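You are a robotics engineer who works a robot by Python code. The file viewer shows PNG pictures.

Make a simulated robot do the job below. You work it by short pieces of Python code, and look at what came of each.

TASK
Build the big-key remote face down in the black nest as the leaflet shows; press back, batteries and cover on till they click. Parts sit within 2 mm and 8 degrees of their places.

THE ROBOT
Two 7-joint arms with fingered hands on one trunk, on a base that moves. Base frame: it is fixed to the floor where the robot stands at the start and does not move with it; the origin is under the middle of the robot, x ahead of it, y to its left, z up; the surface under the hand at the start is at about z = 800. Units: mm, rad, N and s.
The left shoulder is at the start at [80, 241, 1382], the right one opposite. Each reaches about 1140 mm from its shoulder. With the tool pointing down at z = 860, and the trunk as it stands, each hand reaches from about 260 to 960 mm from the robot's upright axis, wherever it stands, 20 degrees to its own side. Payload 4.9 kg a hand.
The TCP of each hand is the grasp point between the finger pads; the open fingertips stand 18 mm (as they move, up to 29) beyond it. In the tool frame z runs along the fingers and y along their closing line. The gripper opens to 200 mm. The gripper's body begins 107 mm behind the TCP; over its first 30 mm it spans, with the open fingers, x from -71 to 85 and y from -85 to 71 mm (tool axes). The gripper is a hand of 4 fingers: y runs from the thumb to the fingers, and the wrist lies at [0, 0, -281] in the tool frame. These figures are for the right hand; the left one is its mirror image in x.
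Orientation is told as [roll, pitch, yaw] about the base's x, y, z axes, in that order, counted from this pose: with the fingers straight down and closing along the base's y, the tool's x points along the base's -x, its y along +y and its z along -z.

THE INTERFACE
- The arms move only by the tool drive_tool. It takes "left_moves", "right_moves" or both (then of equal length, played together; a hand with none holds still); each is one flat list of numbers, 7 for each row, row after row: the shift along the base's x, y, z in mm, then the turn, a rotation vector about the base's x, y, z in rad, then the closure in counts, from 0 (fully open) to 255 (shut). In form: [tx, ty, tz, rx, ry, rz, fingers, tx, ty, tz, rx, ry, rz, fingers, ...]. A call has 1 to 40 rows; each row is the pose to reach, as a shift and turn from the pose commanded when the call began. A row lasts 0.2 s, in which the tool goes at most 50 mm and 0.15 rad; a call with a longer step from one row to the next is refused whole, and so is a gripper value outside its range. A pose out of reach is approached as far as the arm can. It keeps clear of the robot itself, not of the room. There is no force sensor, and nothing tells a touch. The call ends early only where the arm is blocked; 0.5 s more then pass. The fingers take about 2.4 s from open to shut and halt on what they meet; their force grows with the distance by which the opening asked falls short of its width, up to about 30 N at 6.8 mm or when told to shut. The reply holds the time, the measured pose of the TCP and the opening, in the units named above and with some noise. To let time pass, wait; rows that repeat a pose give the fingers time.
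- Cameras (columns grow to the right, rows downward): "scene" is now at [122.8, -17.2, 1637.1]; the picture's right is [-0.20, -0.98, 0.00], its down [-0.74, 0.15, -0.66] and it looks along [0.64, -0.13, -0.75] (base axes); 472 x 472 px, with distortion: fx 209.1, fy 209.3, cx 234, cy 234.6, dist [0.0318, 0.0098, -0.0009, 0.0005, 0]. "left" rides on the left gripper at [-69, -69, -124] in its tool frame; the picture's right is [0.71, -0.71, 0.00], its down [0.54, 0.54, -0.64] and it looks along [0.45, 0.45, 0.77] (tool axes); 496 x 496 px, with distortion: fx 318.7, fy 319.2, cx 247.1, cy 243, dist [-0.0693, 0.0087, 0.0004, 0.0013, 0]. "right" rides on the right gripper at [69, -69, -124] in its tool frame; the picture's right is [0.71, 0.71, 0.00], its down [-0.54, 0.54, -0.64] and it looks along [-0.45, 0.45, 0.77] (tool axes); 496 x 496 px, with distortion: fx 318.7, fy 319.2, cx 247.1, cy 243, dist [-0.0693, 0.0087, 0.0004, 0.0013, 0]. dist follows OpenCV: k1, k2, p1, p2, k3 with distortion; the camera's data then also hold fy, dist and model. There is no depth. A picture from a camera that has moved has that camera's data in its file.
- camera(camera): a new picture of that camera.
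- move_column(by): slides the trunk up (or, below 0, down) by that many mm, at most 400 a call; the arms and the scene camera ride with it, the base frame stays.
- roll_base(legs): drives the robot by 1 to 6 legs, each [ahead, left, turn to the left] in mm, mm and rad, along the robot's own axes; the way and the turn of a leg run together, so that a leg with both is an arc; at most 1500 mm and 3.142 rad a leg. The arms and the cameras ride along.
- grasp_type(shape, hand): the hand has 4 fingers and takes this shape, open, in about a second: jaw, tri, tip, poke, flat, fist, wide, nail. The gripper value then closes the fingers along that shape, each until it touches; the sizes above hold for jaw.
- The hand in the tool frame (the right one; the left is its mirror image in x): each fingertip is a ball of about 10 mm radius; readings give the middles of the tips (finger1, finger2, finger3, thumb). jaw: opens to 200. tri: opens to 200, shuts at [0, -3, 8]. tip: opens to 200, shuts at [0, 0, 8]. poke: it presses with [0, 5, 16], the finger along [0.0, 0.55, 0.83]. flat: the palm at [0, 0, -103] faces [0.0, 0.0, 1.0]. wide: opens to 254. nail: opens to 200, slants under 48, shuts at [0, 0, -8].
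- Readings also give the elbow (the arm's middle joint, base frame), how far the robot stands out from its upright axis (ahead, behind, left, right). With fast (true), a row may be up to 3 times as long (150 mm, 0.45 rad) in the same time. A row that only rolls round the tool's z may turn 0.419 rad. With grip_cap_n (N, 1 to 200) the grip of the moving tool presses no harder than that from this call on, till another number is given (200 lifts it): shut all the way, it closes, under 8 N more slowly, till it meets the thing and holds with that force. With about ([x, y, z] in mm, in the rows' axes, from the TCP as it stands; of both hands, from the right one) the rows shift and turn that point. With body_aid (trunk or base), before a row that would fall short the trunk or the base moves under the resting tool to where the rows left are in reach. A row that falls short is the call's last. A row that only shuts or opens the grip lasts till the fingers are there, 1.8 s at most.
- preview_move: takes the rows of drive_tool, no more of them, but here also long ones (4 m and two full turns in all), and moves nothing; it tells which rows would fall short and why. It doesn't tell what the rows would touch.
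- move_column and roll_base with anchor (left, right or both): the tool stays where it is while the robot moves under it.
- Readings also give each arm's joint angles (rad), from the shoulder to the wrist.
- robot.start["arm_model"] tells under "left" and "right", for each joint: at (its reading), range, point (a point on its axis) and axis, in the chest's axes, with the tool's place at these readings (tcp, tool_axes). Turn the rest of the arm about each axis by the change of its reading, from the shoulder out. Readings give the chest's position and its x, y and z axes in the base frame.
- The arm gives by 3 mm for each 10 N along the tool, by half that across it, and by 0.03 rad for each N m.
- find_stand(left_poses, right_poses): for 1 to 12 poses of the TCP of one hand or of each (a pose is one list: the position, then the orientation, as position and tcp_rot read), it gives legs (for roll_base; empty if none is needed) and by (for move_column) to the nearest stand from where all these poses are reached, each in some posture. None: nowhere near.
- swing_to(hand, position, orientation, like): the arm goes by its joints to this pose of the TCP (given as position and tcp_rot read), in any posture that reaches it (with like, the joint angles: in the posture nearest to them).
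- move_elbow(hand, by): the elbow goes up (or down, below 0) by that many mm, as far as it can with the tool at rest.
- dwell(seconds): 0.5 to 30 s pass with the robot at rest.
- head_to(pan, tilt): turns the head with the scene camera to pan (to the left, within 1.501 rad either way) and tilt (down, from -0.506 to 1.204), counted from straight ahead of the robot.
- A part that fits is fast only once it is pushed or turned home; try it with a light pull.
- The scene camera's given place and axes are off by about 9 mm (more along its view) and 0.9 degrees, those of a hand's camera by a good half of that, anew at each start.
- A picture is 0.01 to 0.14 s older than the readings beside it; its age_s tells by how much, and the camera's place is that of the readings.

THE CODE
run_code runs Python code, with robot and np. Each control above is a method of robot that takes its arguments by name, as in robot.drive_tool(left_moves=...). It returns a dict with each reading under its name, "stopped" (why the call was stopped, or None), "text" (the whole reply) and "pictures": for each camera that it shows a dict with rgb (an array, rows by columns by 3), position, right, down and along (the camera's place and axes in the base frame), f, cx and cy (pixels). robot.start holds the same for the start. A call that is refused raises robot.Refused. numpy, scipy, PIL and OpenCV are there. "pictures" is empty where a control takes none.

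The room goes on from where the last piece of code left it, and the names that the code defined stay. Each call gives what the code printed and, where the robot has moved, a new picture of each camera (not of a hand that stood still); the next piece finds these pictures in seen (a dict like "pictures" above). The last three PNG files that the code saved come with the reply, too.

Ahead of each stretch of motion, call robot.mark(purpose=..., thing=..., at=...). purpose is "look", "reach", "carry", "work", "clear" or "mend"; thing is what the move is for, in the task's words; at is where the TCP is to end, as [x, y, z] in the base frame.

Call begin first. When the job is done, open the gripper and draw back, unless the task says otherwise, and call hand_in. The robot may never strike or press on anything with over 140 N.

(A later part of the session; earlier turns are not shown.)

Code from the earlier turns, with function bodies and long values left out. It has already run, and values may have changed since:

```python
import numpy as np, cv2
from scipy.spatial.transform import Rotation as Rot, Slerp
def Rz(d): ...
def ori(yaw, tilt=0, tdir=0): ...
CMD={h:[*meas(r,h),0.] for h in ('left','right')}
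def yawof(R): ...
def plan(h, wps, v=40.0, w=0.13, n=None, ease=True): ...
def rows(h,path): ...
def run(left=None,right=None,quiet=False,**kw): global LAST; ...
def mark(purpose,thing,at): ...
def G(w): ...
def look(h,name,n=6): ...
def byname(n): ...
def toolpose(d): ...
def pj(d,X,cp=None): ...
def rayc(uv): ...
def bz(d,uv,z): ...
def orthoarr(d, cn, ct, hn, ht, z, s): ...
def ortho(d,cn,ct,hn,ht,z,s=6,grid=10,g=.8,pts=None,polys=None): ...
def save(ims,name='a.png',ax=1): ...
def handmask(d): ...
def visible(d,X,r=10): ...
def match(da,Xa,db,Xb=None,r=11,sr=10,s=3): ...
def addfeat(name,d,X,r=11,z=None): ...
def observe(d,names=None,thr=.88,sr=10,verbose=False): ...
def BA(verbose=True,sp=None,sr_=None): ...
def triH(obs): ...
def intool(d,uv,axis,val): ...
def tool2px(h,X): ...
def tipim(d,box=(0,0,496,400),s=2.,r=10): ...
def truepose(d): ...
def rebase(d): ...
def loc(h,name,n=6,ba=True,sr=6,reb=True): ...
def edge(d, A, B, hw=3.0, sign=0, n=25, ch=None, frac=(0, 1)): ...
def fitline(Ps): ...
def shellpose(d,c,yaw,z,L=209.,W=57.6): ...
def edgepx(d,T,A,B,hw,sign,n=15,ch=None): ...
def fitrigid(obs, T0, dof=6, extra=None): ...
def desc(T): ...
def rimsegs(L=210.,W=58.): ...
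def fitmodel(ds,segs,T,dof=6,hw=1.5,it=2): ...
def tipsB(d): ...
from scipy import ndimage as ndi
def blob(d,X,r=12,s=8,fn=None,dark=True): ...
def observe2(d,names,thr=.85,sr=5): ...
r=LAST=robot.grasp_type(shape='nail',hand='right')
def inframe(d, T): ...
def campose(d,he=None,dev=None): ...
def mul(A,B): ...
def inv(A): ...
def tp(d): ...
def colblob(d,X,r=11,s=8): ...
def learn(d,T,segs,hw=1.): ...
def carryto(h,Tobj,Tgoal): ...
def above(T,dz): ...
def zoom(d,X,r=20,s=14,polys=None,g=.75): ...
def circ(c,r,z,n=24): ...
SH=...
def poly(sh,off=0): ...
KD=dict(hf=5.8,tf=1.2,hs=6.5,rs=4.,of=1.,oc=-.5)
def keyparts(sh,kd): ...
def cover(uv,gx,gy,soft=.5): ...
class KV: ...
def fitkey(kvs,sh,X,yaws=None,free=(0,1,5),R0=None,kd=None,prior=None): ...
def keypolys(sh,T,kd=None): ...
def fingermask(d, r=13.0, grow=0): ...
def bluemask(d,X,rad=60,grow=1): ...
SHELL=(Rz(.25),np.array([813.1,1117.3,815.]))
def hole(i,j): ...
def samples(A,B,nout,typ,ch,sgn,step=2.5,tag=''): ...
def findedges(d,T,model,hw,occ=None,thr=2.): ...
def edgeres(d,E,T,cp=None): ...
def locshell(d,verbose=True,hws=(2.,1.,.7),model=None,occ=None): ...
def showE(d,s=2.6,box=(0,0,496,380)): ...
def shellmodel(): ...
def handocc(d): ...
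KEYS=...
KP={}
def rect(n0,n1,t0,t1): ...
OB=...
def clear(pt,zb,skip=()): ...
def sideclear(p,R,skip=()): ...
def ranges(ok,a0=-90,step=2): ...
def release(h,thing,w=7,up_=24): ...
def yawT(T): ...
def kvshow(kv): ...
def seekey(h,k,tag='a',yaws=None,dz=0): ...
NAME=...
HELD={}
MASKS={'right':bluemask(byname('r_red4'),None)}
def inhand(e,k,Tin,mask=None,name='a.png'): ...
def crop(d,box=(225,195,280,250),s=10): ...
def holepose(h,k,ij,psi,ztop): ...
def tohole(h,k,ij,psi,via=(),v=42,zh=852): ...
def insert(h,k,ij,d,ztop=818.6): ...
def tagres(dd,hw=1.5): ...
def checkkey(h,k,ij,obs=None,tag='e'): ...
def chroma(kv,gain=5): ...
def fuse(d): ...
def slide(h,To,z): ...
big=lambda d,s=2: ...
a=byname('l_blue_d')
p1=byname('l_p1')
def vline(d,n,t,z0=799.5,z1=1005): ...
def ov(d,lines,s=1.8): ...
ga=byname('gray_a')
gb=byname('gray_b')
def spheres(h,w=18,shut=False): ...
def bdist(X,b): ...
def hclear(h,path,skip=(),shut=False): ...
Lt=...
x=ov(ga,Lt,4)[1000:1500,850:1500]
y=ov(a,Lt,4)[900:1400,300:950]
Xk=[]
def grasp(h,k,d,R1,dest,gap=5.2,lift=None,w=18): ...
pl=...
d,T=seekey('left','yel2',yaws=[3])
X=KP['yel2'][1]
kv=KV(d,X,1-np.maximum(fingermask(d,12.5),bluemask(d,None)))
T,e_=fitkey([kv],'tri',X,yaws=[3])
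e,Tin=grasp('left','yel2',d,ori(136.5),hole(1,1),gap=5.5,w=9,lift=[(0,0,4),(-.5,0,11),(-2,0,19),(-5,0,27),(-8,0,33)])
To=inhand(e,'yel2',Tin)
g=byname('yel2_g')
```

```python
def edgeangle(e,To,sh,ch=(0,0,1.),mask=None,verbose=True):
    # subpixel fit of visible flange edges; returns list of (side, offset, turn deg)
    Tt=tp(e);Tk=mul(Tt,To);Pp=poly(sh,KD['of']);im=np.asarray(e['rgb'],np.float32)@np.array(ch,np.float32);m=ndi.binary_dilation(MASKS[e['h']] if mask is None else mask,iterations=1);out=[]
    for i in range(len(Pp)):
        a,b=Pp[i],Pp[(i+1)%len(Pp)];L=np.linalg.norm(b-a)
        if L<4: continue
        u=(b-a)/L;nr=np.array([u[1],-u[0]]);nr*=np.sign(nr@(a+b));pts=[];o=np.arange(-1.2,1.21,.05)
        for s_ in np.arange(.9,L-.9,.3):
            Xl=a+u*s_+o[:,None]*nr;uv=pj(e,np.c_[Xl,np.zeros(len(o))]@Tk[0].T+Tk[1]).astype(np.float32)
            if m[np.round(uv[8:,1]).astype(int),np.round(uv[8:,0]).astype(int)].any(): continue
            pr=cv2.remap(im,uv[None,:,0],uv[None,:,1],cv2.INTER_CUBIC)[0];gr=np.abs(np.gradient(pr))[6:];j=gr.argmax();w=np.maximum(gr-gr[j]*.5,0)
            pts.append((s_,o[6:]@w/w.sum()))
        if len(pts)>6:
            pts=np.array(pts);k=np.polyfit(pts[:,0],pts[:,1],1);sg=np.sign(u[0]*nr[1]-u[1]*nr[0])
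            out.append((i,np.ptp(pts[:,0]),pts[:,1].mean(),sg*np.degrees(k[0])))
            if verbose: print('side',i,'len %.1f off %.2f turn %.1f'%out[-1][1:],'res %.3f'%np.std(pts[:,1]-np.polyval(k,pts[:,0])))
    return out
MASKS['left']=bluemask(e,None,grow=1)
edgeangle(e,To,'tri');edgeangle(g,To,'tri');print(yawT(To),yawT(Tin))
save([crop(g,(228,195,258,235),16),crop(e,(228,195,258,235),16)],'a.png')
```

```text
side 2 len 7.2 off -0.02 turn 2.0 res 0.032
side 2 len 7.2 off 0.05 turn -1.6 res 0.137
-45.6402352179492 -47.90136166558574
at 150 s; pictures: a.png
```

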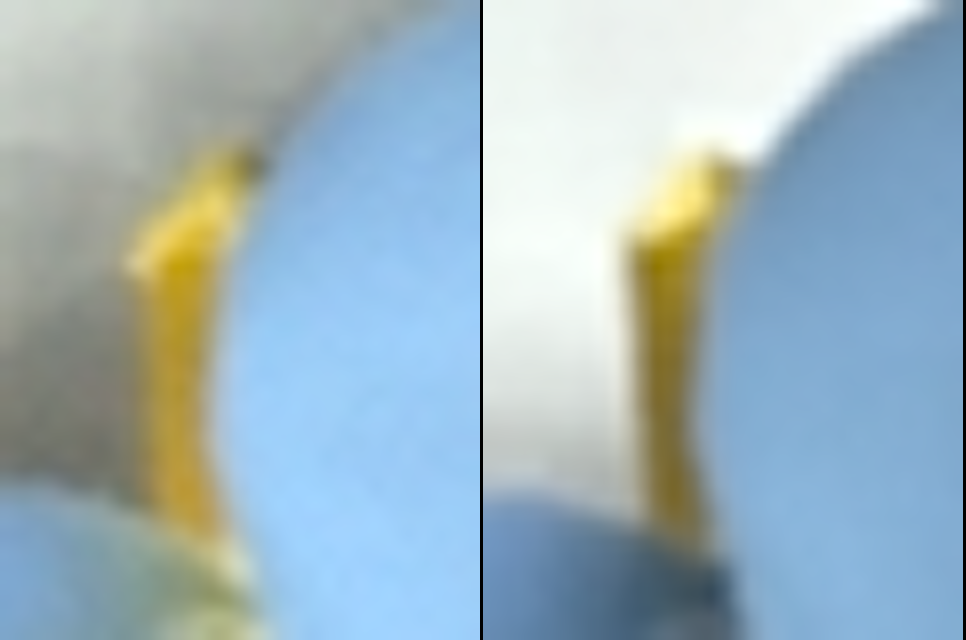

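```python
HELD['left']=(Tin[0]@Rz(.2),To[1]+[0,0,0])
def tohole(h,k,ij,psi,via=(),v=42,zh=852,go=True,skip=('posts',),other=None):
    p,R=holepose(h,k,ij,psi,825.5);print('goal',p,'yaw %.1f'%yawof(R),'side',sideclear(p-[0,0,7],R,('nest',)))
    p0=np.array(via[-1][0],float) if via else CMD[h][0];u=(p-p0)*[1,1,0];u/=np.linalg.norm(u)
    pl=plan(h,[(a,b,G(0)) for a,b in via]+[(np.array([*(p-u*6)[:2],zh]),R,G(0)),(p,R,G(0))],v=v)
    t=robot.preview_move(**{h+'_moves':rows(h,pl[:40])})['text'];c=hclear(h,pl,skip);print(len(pl),c)
    if not t.startswith('every'): print(t);return None
    if not go or min([x[0] for x in c.values()]+[9])<2: return None
    run(**{h:pl+pl[-1:]},**(other or {}));d=look(h,k+'_c');locshell(d);o=None
    Tk=mul(tp(d),HELD[h]);print('key',desc(Tk),'off',(Tk[1]-hole(*ij)))
    save([zoom(d,Tk[1],34,8,keypolys(KEYS[k][0],Tk)[::2]),crop(d)],'a.png');return d
rebase(e)
d=tohole('left','yel2',(1,1),253,via=[((975,1180,857),ori(146)),((915,1140,860),ori(190))])
```

```text
rebase left [1022.35 1203.97  844.02] shift [-1.38  0.58  0.22] [ 0.21 -0.16 -0.33]
goal [ 869.72 1104.23  831.22] yaw -107.9 side (23.1090239383556, 'back')
18 {'shelf': (36.1, 0), 'tv': (36.0, 0), 'tray': (23.5, 7)}
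left pos [ 868.77 1104.55  831.5 ] err [-0.95  0.32  0.28] rerr [0.3  0.   0.33] yaw -107.5 w 0.2 q [ 0.68  1.33 -2.03  1.99  1.15 -1.27  1.12] elb [ 772. 1484. 1254.]
t 153.7 stopped None {"left joints allow a turn about the tool's z of": [4.363, -2.443]}
yel2_c edges 125 med px 0.12 corr [ 1.39 -0.23 -0.46 -0.01  0.1   0.1 ]
key pos [ 871.26 1105.41  824.09] roll 0.00 pitch -0.21 yaw 120.66 off [0.61 0.36 9.09]
at 154 s; pictures: scene, left, a.png
```

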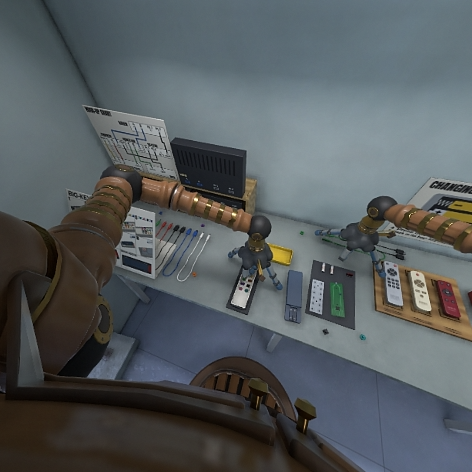

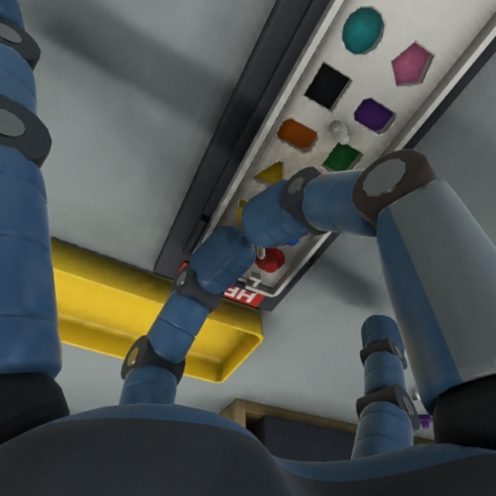

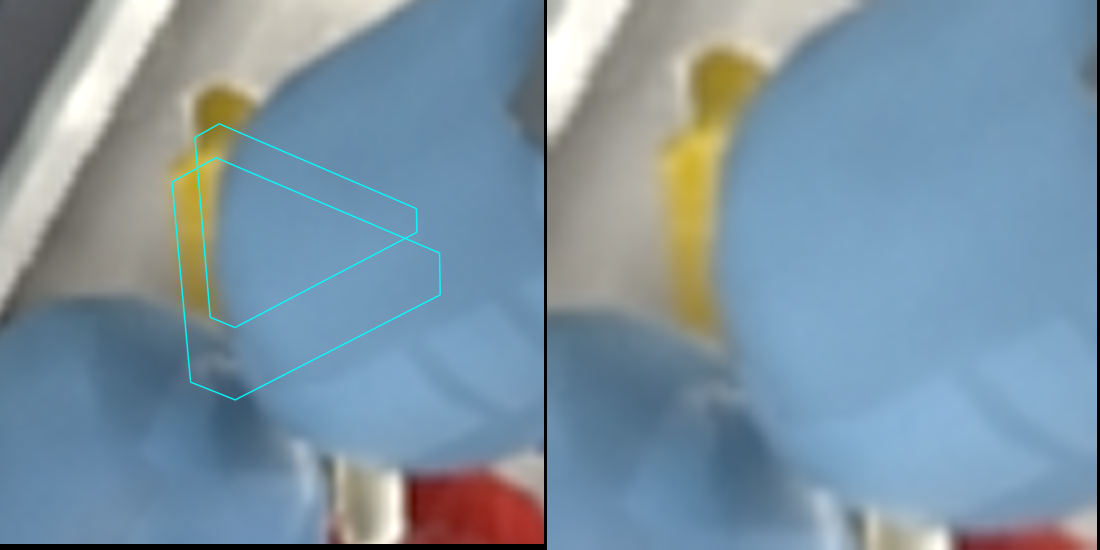

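```python
e=insert('left','yel2',(1,1),d,ztop=819.2)
```

```text
rebase left [ 870.34 1104.57  829.81] shift [ 0.62  0.34 -1.41] [0.18 0.11 0.41]
left pos [ 870.06 1103.15  827.6 ] err [ 0.35 -1.07  2.78] rerr [-0.29 -0.17 -0.19] yaw -108.0 w 0.2 q [ 0.68  1.32 -2.04  1.98  1.14 -1.26  1.11] elb [ 770. 1484. 1250.]
t 155.1 stopped None {"left joints allow a turn about the tool's z of": [4.363, -2.618]}
yel2_d edges 126 med px 0.12 corr [-0.07  0.69 -0.36 -0.01  0.09  0.09]
key pos [ 870.9  1104.73  819.8 ] roll 0.13 pitch 0.28 yaw 120.11 off [ 0.25 -0.32  4.8 ] [[-125.2, -0.1, 1.8], [-0.8, 10.5, -7.3], [122.7, 0.1, 2.7], [-0.5, -8.9, -7.5]]
at 155 s; pictures: scene, left, a.png
```

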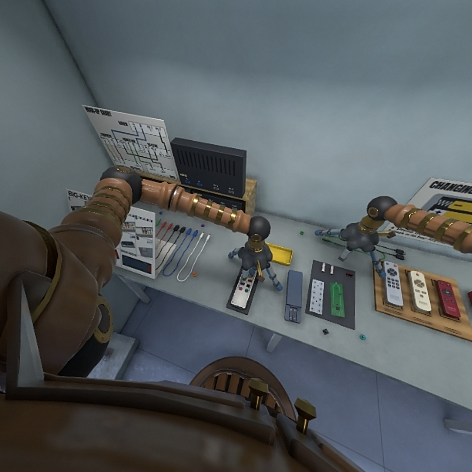

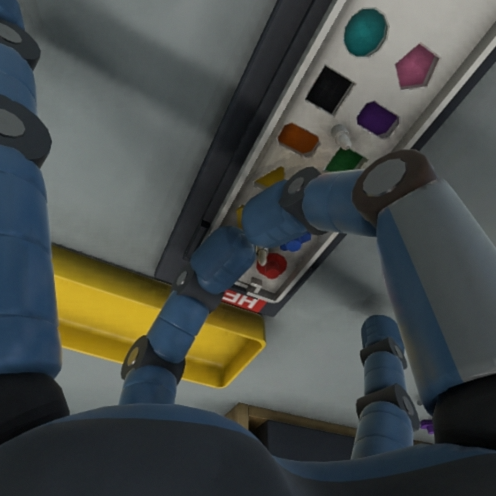

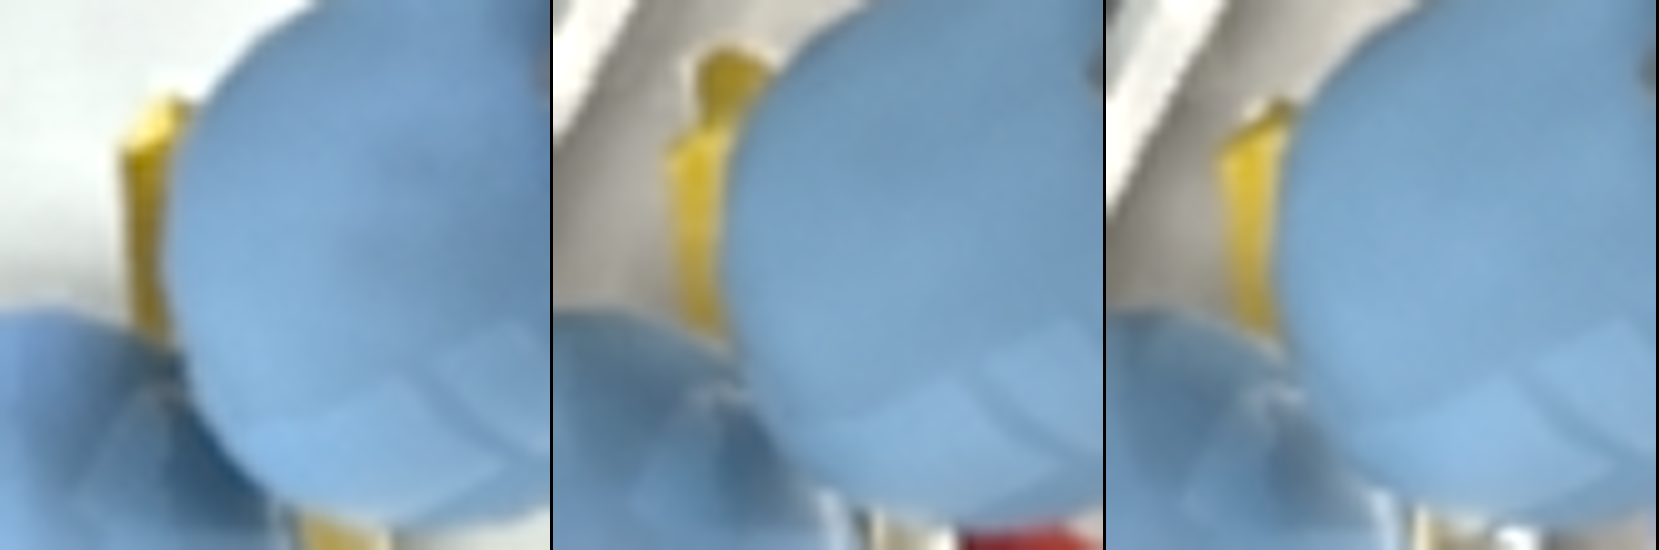

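```python
release('left','yellow key');d=checkkey('left','yel2',(1,1));rebase(d)
```

```text
yel2_e edges 141 med px 0.08 corr [-0.07  0.41 -0.4  -0.02  0.07  0.14]
rebase left [ 869.86 1104.06  849.6 ] shift [ 0.14 -0.17  0.78] [-0.18 -0.14 -0.12]
at 157 s; pictures: scene, left, a.png
```

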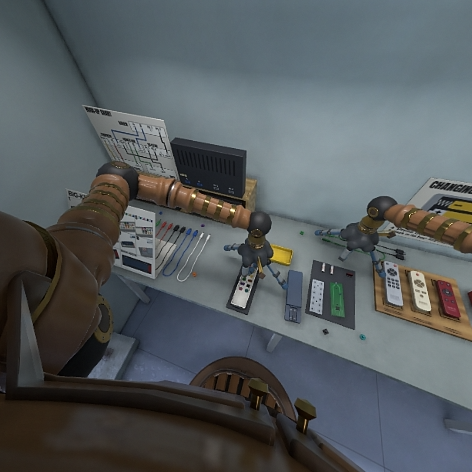

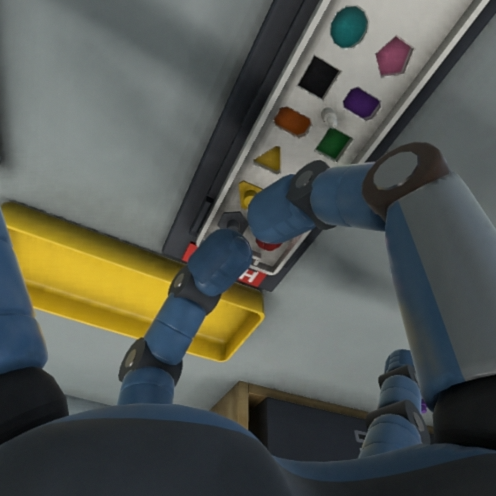

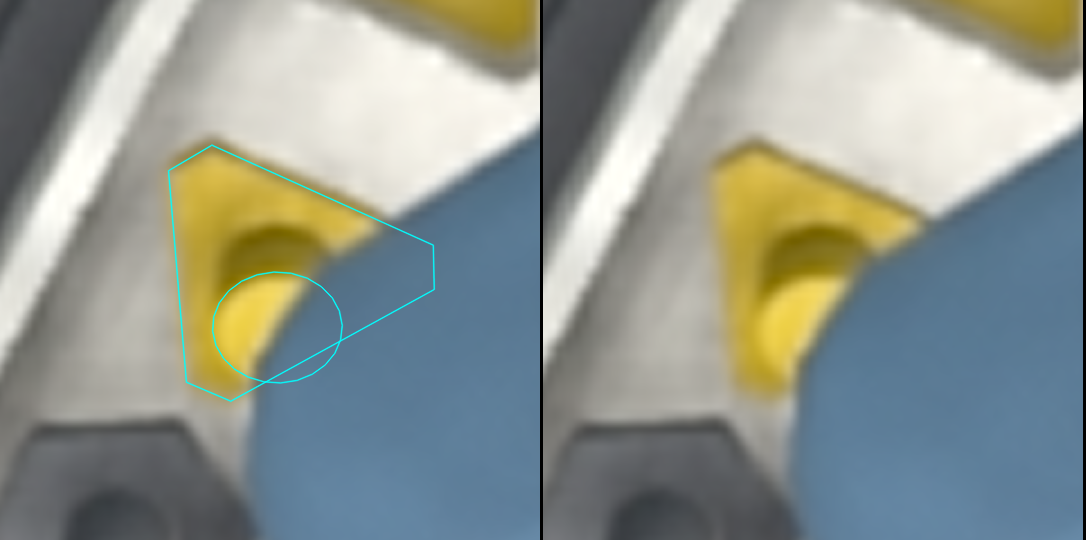

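```python
X=KP['orange'][1]
pts=[X+ori(psi)@[r_,0,0] for psi in (230,235,240,245) for r_ in (121,131,146)]
save([ortho(p1,900,1480,210,260,802,2.2,50,pts=[p[:2] for p in pts],polys=keypolys('obl',KP['orange'])[:1])],'a.png')
print(poly('obl',KD['of']).round(1).tolist(),KD)
```

```text
[[6.2, 7.0], [3.3, 9.9], [-3.3, 9.9], [-6.2, 7.0], [-6.2, -7.0], [-3.3, -9.9], [3.3, -9.9], [6.2, -7.0]] {'hf': 6.0, 'tf': 1.2, 'hs': 6.4, 'rs': 4.0, 'of': 0.8, 'oc': -0.4}
at 157 s; pictures: a.png
```

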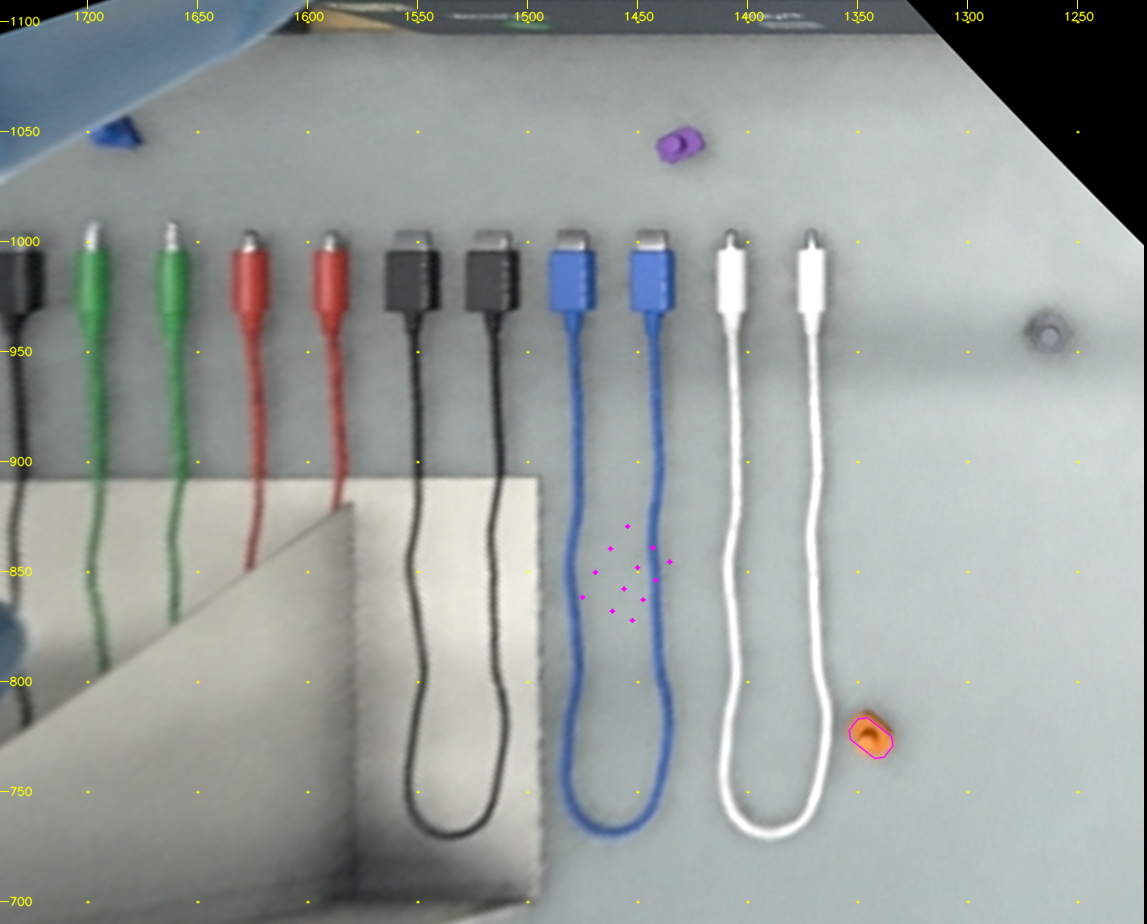

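```python
def goover(h,k,psi,via,w=18,z=838,off=(0,0),skip=(),v=42,other=None,R=None):
    X=KP[k][1];mark('reach',NAME[k],X+[0,0,5]);R=ori(psi) if R is None else R
    pl=plan(h,[(a,b,G(w)) for a,b in via]+[((X[0]+off[0],X[1]+off[1],z),R,G(w))],v=v)
    t=robot.preview_move(**{h+'_moves':rows(h,pl[:40])})['text'];c=hclear(h,pl,skip);print(len(pl),c)
    assert t.startswith('every'),t
    assert min([x[0] for x in c.values()]+[9])>2
    run(**{h:pl+pl[-1:]},**(other or {}),grip_cap_n=10)
goover('left','orange',242,[((850,1150,860),ori(250)),((788,1315,853),ori(242))])
d,T=seekey('left','orange',yaws=[142])
```

```text
8 {'tray': (56.9, 0), 'posts': (20.6, 0), 'leaf': (11.2, 7), 'leafbase': (39.2, 7)}
left pos [ 775.91 1342.35  839.6 ] err [-0.92 -0.53  1.6 ] rerr [ 0.1  -0.05 -0.35] yaw -118.4 w 16.2 q [ 1.22  1.55 -2.27  2.24  1.07 -1.06  0.67] elb [ 601. 1649. 1341.]
t 159.3 stopped None {"left joints allow a turn about the tool's z of": [3.84, -3.142]}
orange pos [ 776.13 1342.42  806.  ] roll 0.00 pitch 0.00 yaw 141.78 rms 5.7 tool [ 776.23 1342.69  837.94]
at 159 s; pictures: scene, left, a.png
```

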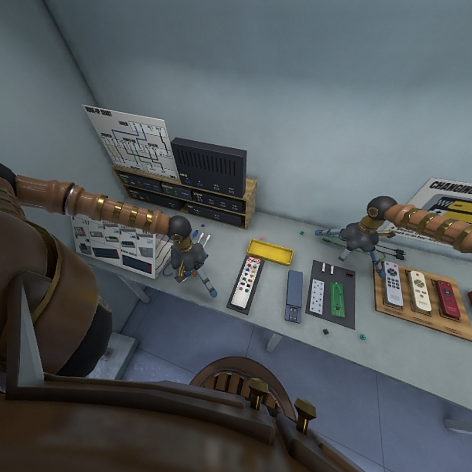

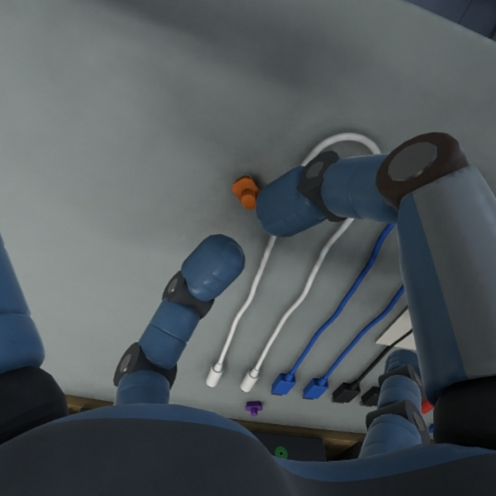

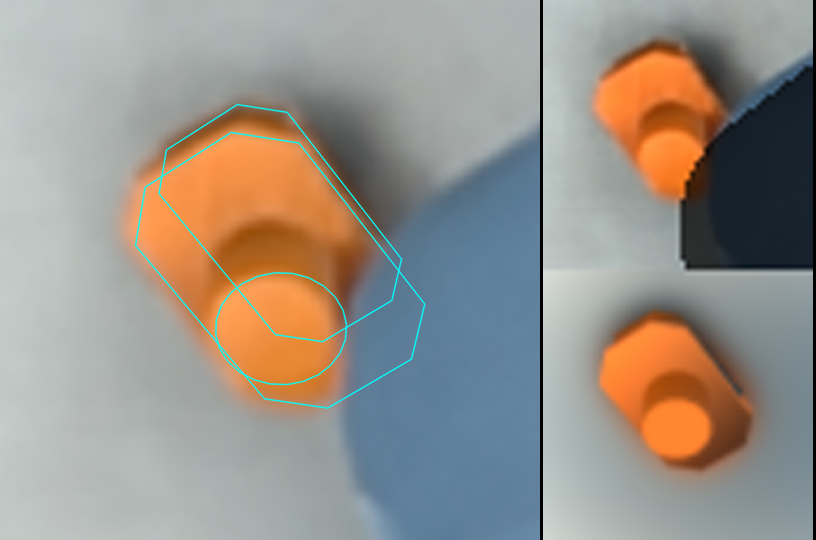

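```python
X=KP['orange'][1];best=None
for of in (.8,1.1,1.4):
    kd=dict(KD,of=of);kv=KV(d,X,1-np.maximum(fingermask(d,12.5),bluemask(d,None)));T,e_=fitkey([kv],'obl',X,yaws=[142],kd=kd);print(of,desc(T),e_)
    if best is None or e_<best[0]: best=(e_,T,kd)
KP['orange']=best[1];KDO=best[2];save([zoom(d,best[1][1],30,9,keypolys('obl',best[1],KDO))],'b.png')
e,Tin=grasp('left','orange',d,ori(242),hole(3,1),gap=5.5,w=18)
KD0=KD;KD=KDO;To=inhand(e,'orange',Tin);g=byname('orange_g');print(g['p'],toolpose(g)[0],g['cp']);edgeangle(e,To,'obl',mask=bluemask(e,None))
```

```text
0.8 pos [ 776.06 1342.48  806.  ] roll 0.00 pitch 0.00 yaw 142.48 5.119224122846236
1.1 pos [ 776.   1342.45  806.  ] roll 0.00 pitch 0.00 yaw 142.47 5.105117858845474
1.4 pos [ 776.03 1342.56  806.  ] roll 0.00 pitch 0.00 yaw 141.02 5.170159246188689
rebase left [ 776.23 1342.69  837.94] shift [-0.6  -0.19 -0.06] [ 0.1  -0.07 -0.36]
left pos [ 775.8  1343.57  842.5 ] err [-0.2   1.12  1.7 ] rerr [-0.1   0.05  0.22] yaw -117.8 w 0.0 q [ 1.22  1.55 -2.26  2.25  1.07 -1.06  0.68] elb [ 598. 1647. 1345.]
t 163.4 stopped None {"left joints allow a turn about the tool's z of": [3.84, -3.142]}
[[-121.9, -0.2, 4.8], [-1.0, 10.1, -6.1], [121.0, 0.4, 1.8], [0.2, -9.9, -6.4]]
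expected in hand [-0.37  0.08  5.59]
in hand [-1.47 -1.72  5.59] turned by -6.6 rms 4.3 tips mid 0.1
[ 775.79 1342.65  813.4 ] [ 776.44 1342.97  812.17] [ 776.   1342.45  810.8 ]
side 1 len 4.8 off 0.95 turn 6.8 res 0.157
side 2 len 2.4 off 0.23 turn 3.9 res 0.067
side 3 len 5.7 off -0.07 turn 1.2 res 0.040
at 163 s; pictures: scene, left, b.png, a.png
```

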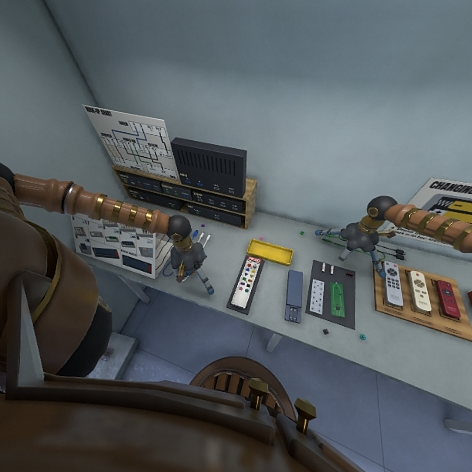

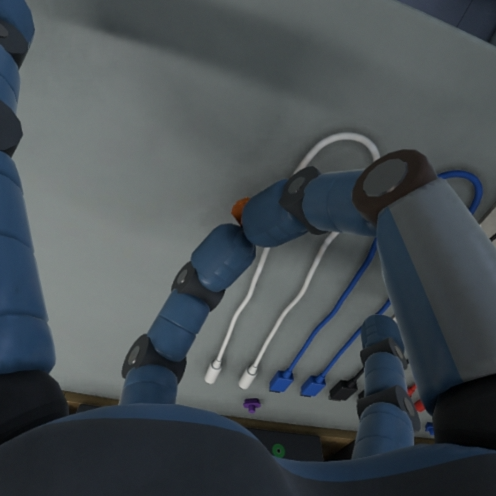

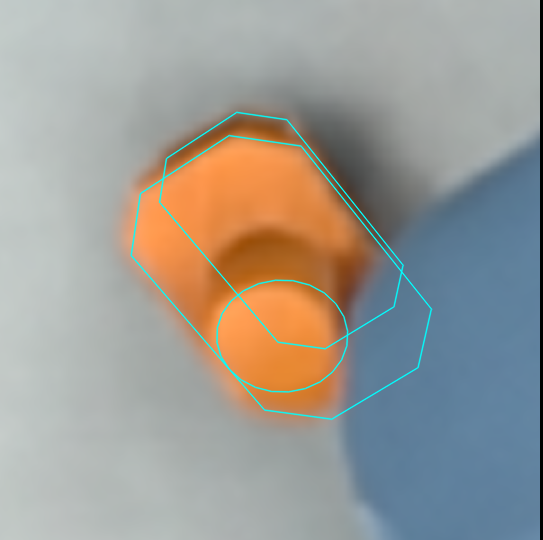

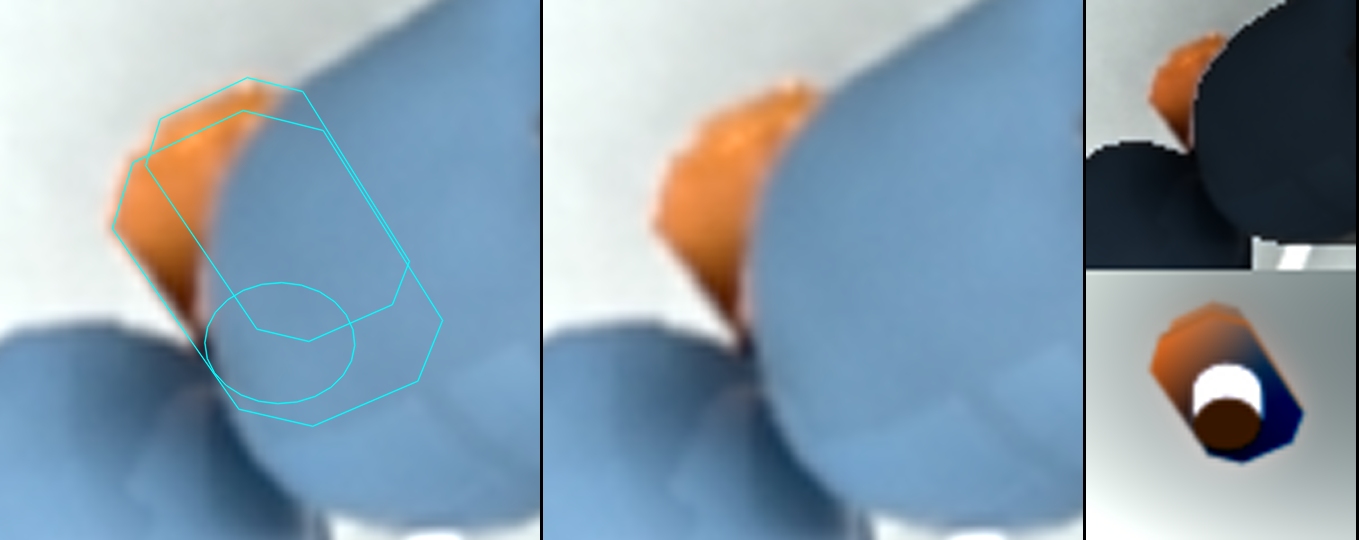

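```python
KD=KD0
save([crop(g,(222,188,262,232),14),crop(e,(222,188,262,232),14)],'a.png')
T=KP['orange']
```

```text
at 163 s; pictures: a.png
```

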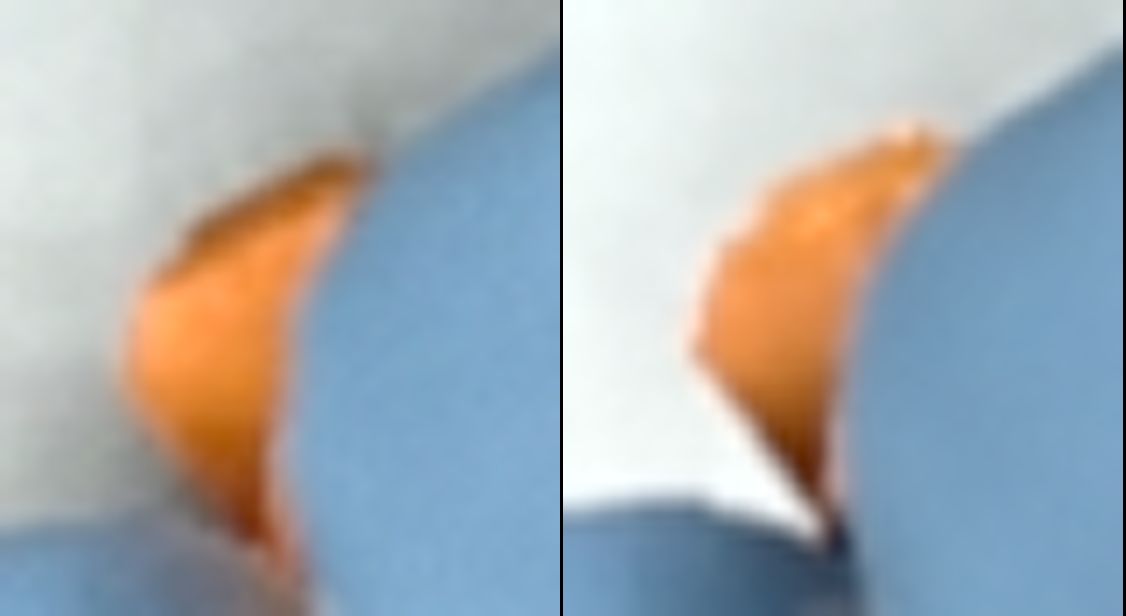

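```python
print(SH)
T=KP['orange'];da=byname('orange_a')
im1=ortho(inframe(da,T),0,0,16,16,0,18,5,polys=[poly('obl',.8)])
Tk=mul(tp(e),slide('left',To,7.5));im2=ortho(inframe(e,Tk),0,0,16,16,0,18,5,polys=[poly('obl',.8)])
ge=byname('yel2_e');im3=ortho(inframe(ge,(SHELL[0],hole(3,1))),0,0,16,16,0,18,5,polys=[poly('obl',0)])
save([im1,im2,im3],'a.png')
```

```text
{'circ': [(15, 7.75), (45, 7.75), (75, 7.75), (105, 7.75), (135, 7.75), (165, 7.75), (195, 7.75), (225, 7.75), (255, 7.75), (285, 7.75), (315, 7.75), (345, 7.75)], 'hex': [(30, 7.7), (90, 7.7), (150, 7.7), (210, 7.7), (270, 7.7), (330, 7.7)], 'tri': [(0, 9.1), (60, 5.55), (120, 9.1), (180, 5.55), (240, 9.1), (300, 5.55)], 'sq': [(0, 7.2), (90, 7.2), (180, 7.2), (270, 7.2)], 'obl': [(0, 5.4), (45, 8.5), (90, 9.1), (135, 8.5), (180, 5.4), (225, 8.5), (270, 9.1), (315, 8.5)], 'pent': [(36, 7.4), (108, 7.4), (180, 7.4), (252, 7.4), (324, 7.4)]}
at 163 s; pictures: a.png
```

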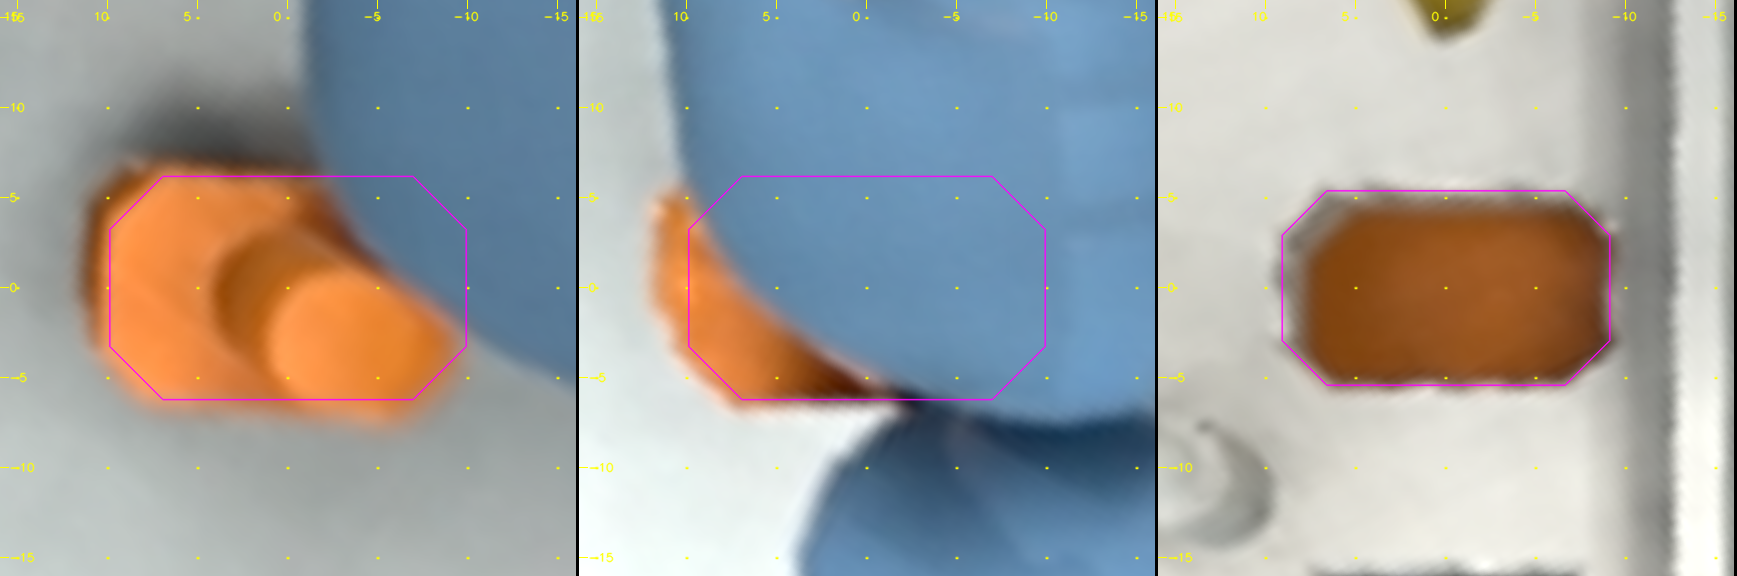

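```python
Ts=slide('left',To,8.0);HELD['left']=(Ts[0]@Rz(1.0),Ts[1]);print(HELD['left'][1])
rebase(e)
d=tohole('left','orange',(3,1),283,via=[((783,1305,856),ori(246))])
```

```text
[-0.26 -0.52  8.  ]
rebase left [ 776.26 1343.23  841.59] shift [0.26 0.78 0.79] [0.02 0.   0.19]
goal [ 825.11 1105.24  833.5 ] yaw -74.5 side (26.296737126415753, 'back')
9 {'leaf': (24.9, 0), 'leafbase': (55.8, 0)}
left pos [ 824.02 1104.28  834.5 ] err [-1.09 -0.96  1.  ] rerr [ 0.23 -0.16 -0.09] yaw -74.6 w 0.0 q [ 0.77  1.2  -2.    2.1   1.03 -1.42  1.72] elb [ 736. 1502. 1203.]
t 165.8 stopped None {"left joints allow a turn about the tool's z of": [5.061, -1.745]}
orange_c edges 148 med px 0.17 corr [-0.56  1.25  0.06 -0.08  0.09  0.15]
key pos [ 823.52 1104.67  825.09] roll -0.17 pitch 0.05 yaw -179.65 off [-1.14 -0.18 10.09]
at 166 s; pictures: scene, left, a.png
```

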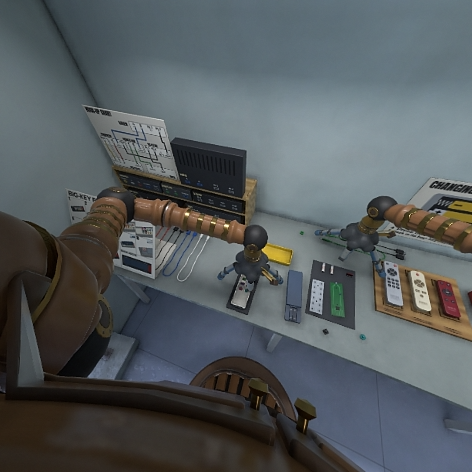

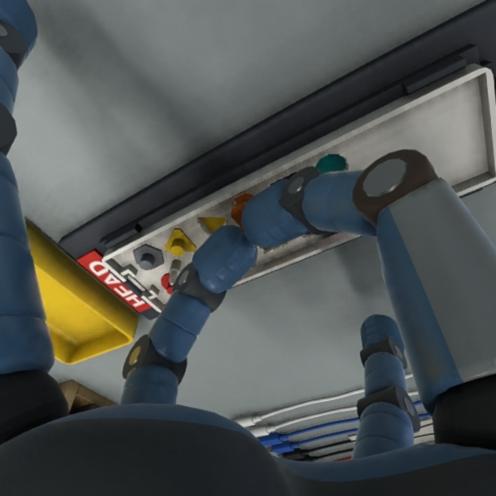

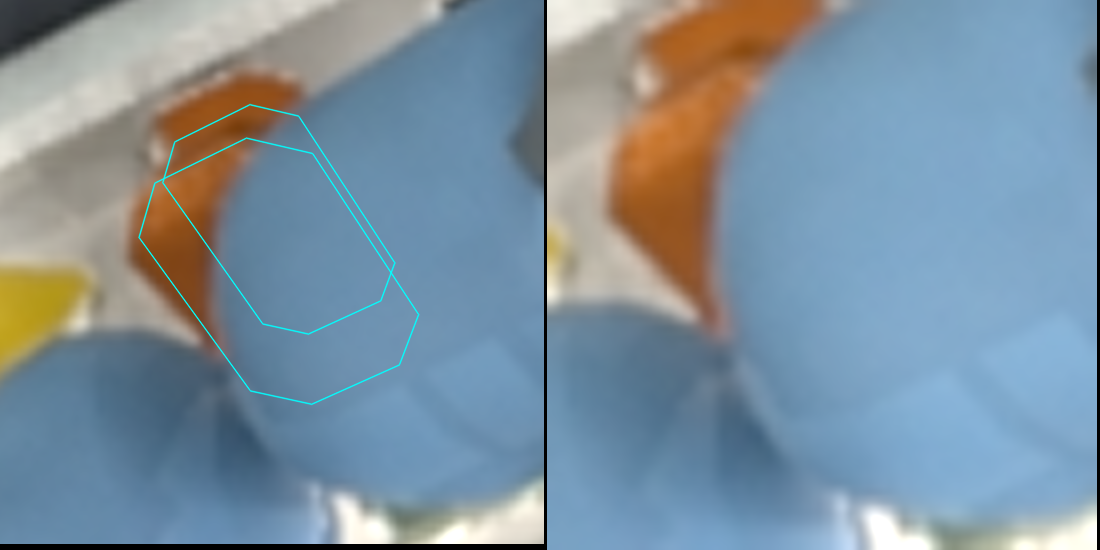

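```python
print(d['tips'],e['tips'])
Tk=mul(tp(d),HELD['left']);Tb=mul(tp(e),HELD['left'])
ims=[ortho(inframe(x,T_),0,4,12,12,0,24,5,polys=[poly('obl',1.2)]) for x,T_ in ((e,Tb),(d,Tk))]
save(ims,'a.png')
KD=dict(KD0,of=1.2)
edgeangle(e,HELD['left'],'obl',mask=bluemask(e,None));print();edgeangle(d,HELD['left'],'obl',ch=(-.5,0,1.),mask=bluemask(d,None));KD=KD0
save([crop(e,(222,188,262,232),14),crop(d,(222,188,262,232),14)],'b.png')
```

```text
[[-121.3   -0.3    4.2]
 [   1.    10.1   -6.5]
 [ 121.     0.4    1.8]
 [   0.2   -9.9   -6.4]] [[-121.9   -0.2    4.8]
 [  -1.    10.1   -6.1]
 [ 121.     0.4    1.8]
 [   0.2   -9.9   -6.4]]
side 1 len 4.8 off 0.96 turn 6.0 res 0.131
side 2 len 2.7 off 0.27 turn 3.1 res 0.065
side 3 len 5.4 off -0.11 turn 0.3 res 0.041

side 1 len 4.8 off -0.05 turn -12.1 res 0.394
side 2 len 2.7 off 0.31 turn -3.8 res 0.038
side 3 len 6.9 off 0.73 turn 4.8 res 0.078
at 166 s; pictures: a.png, b.png
```

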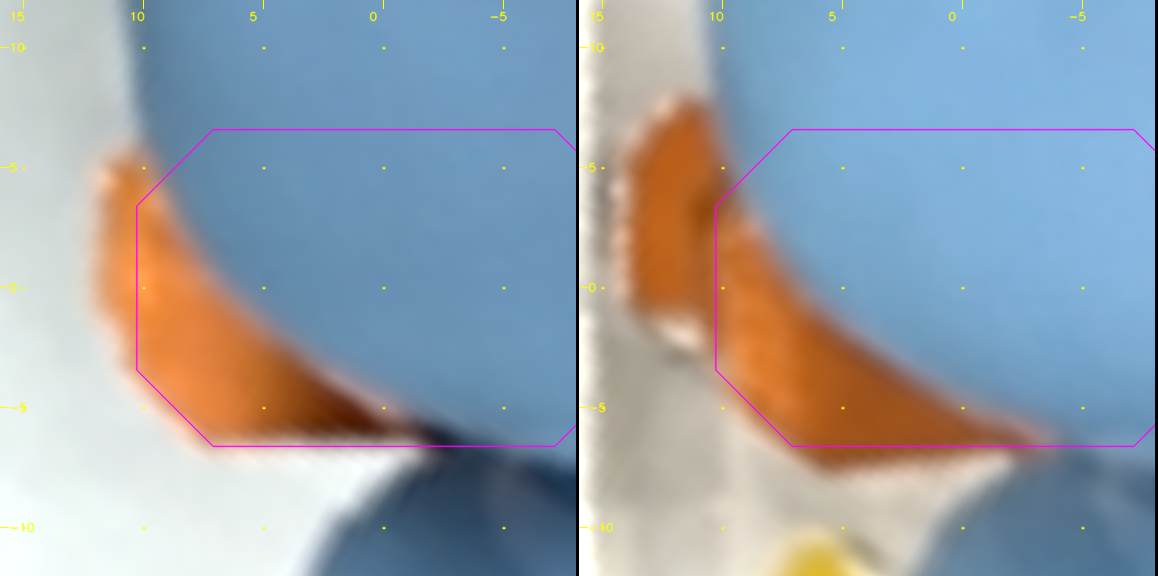

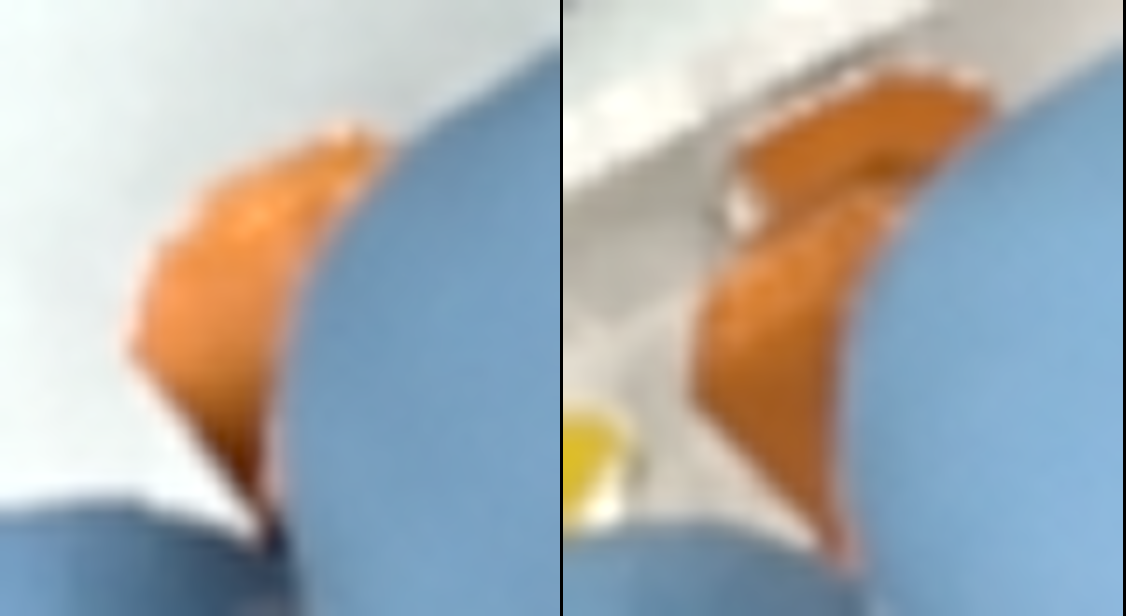

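```python
Hh=HELD['left'];HELD['left']=(Hh[0]@Rz(5.2),Hh[1]+Hh[0]@[-.5,-.7,0]);print(HELD['left'][1])
HELD['left']=slide('left',HELD['left'],7.6);print(HELD['left'][1])
def insert(h,k,ij,d,ztop=818.6):
    rebase(d);p,R=holepose(h,k,ij,yawof(CMD[h][1]),ztop);p0=CMD[h][0];ax=np.array([0,0,1.]);D=(p0-p)[2]
    sl=Slerp([0,1],Rot.from_matrix(np.array([CMD[h][1],R])));big_=Rot.from_matrix(R@CMD[h][1].T).magnitude()>.04
    st=[(.95,.6),(.88,1),(.75,1),(.55,1),(.3,1),(.1,1),(-.02,1),(-.02,1)] if big_ else [(s,1) for s in (.85,.6,.33,.1,-.02,-.02)]
    run(**{h:[(p+ax*D*s,sl(u).as_matrix(),G(0)) for s,u in st]})
    e=look(h,k+'_d');locshell(e);Tk=mul(tp(e),HELD[h]);print('key',desc(Tk),'off',(Tk[1]-hole(*ij)),LAST[h+'_fingertips'])
    bx=(222,190,272,240)
    save([crop(byname(k+'_b'),bx),crop(d,bx),crop(e,bx)],'a.png');return e
e=insert('left','orange',(3,1),d,ztop=818.6)
```

```text
[0.28 0.15 8.  ]
[ 0.08 -0.05  7.6 ]
rebase left [ 823.96 1105.04  833.09] shift [-1.15 -0.21 -0.41] [ 0.17 -0.05  0.1 ]
left pos [ 825.56 1104.    827.5 ] err [ 0.81 -0.78  1.44] rerr [-0.27 -0.1   0.07] yaw -79.6 w 0.0 q [ 0.77  1.21 -2.01  2.09  1.03 -1.4   1.63] elb [ 736. 1501. 1203.]
t 167.6 stopped None {"left joints allow a turn about the tool's z of": [5.061, -1.92]}
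orange_d edges 130 med px 0.13 corr [-0.38  1.    0.35 -0.09  0.04  0.08]
key pos [ 825.35 1105.21  818.31] roll 0.40 pitch 0.08 yaw -179.56 off [0.7  0.36 3.31] [[-121.3, -0.3, 4.2], [0.4, 10.2, -7.1], [121.0, 0.4, 1.8], [-0.3, -9.3, -6.9]]
at 168 s; pictures: scene, left, a.png
```

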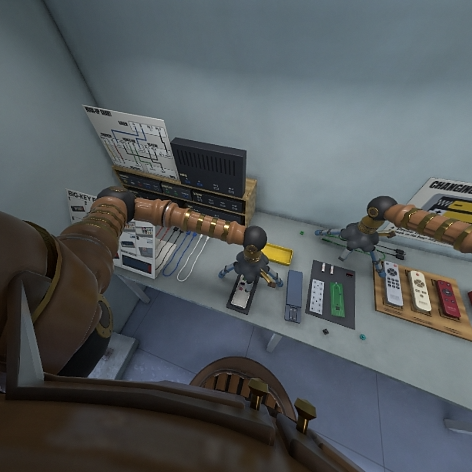

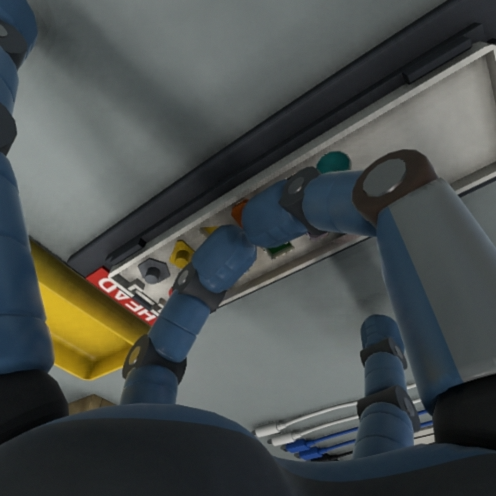

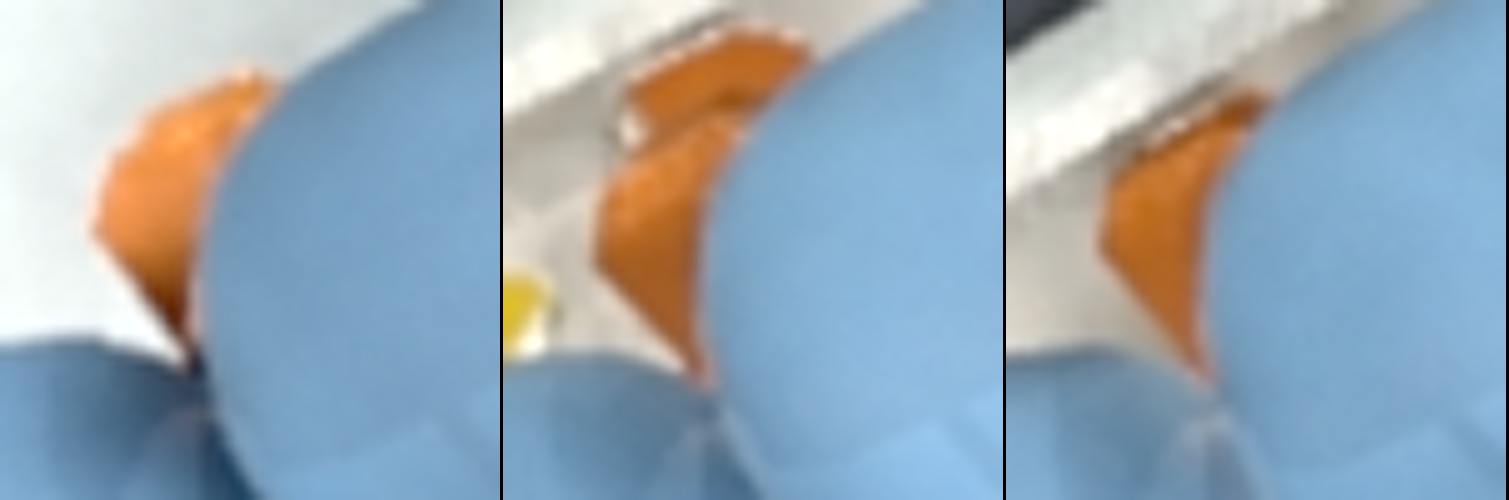

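```python
release('left','orange key');d=checkkey('left','orange',(3,1));rebase(d)
```

```text
orange_e edges 155 med px 0.11 corr [-0.02  1.38 -0.24 -0.05  0.06  0.04]
rebase left [ 826.55 1105.02  850.09] shift [1.8  0.24 0.03] [-0.29 -0.17  0.22]
at 170 s; pictures: scene, left, a.png
```

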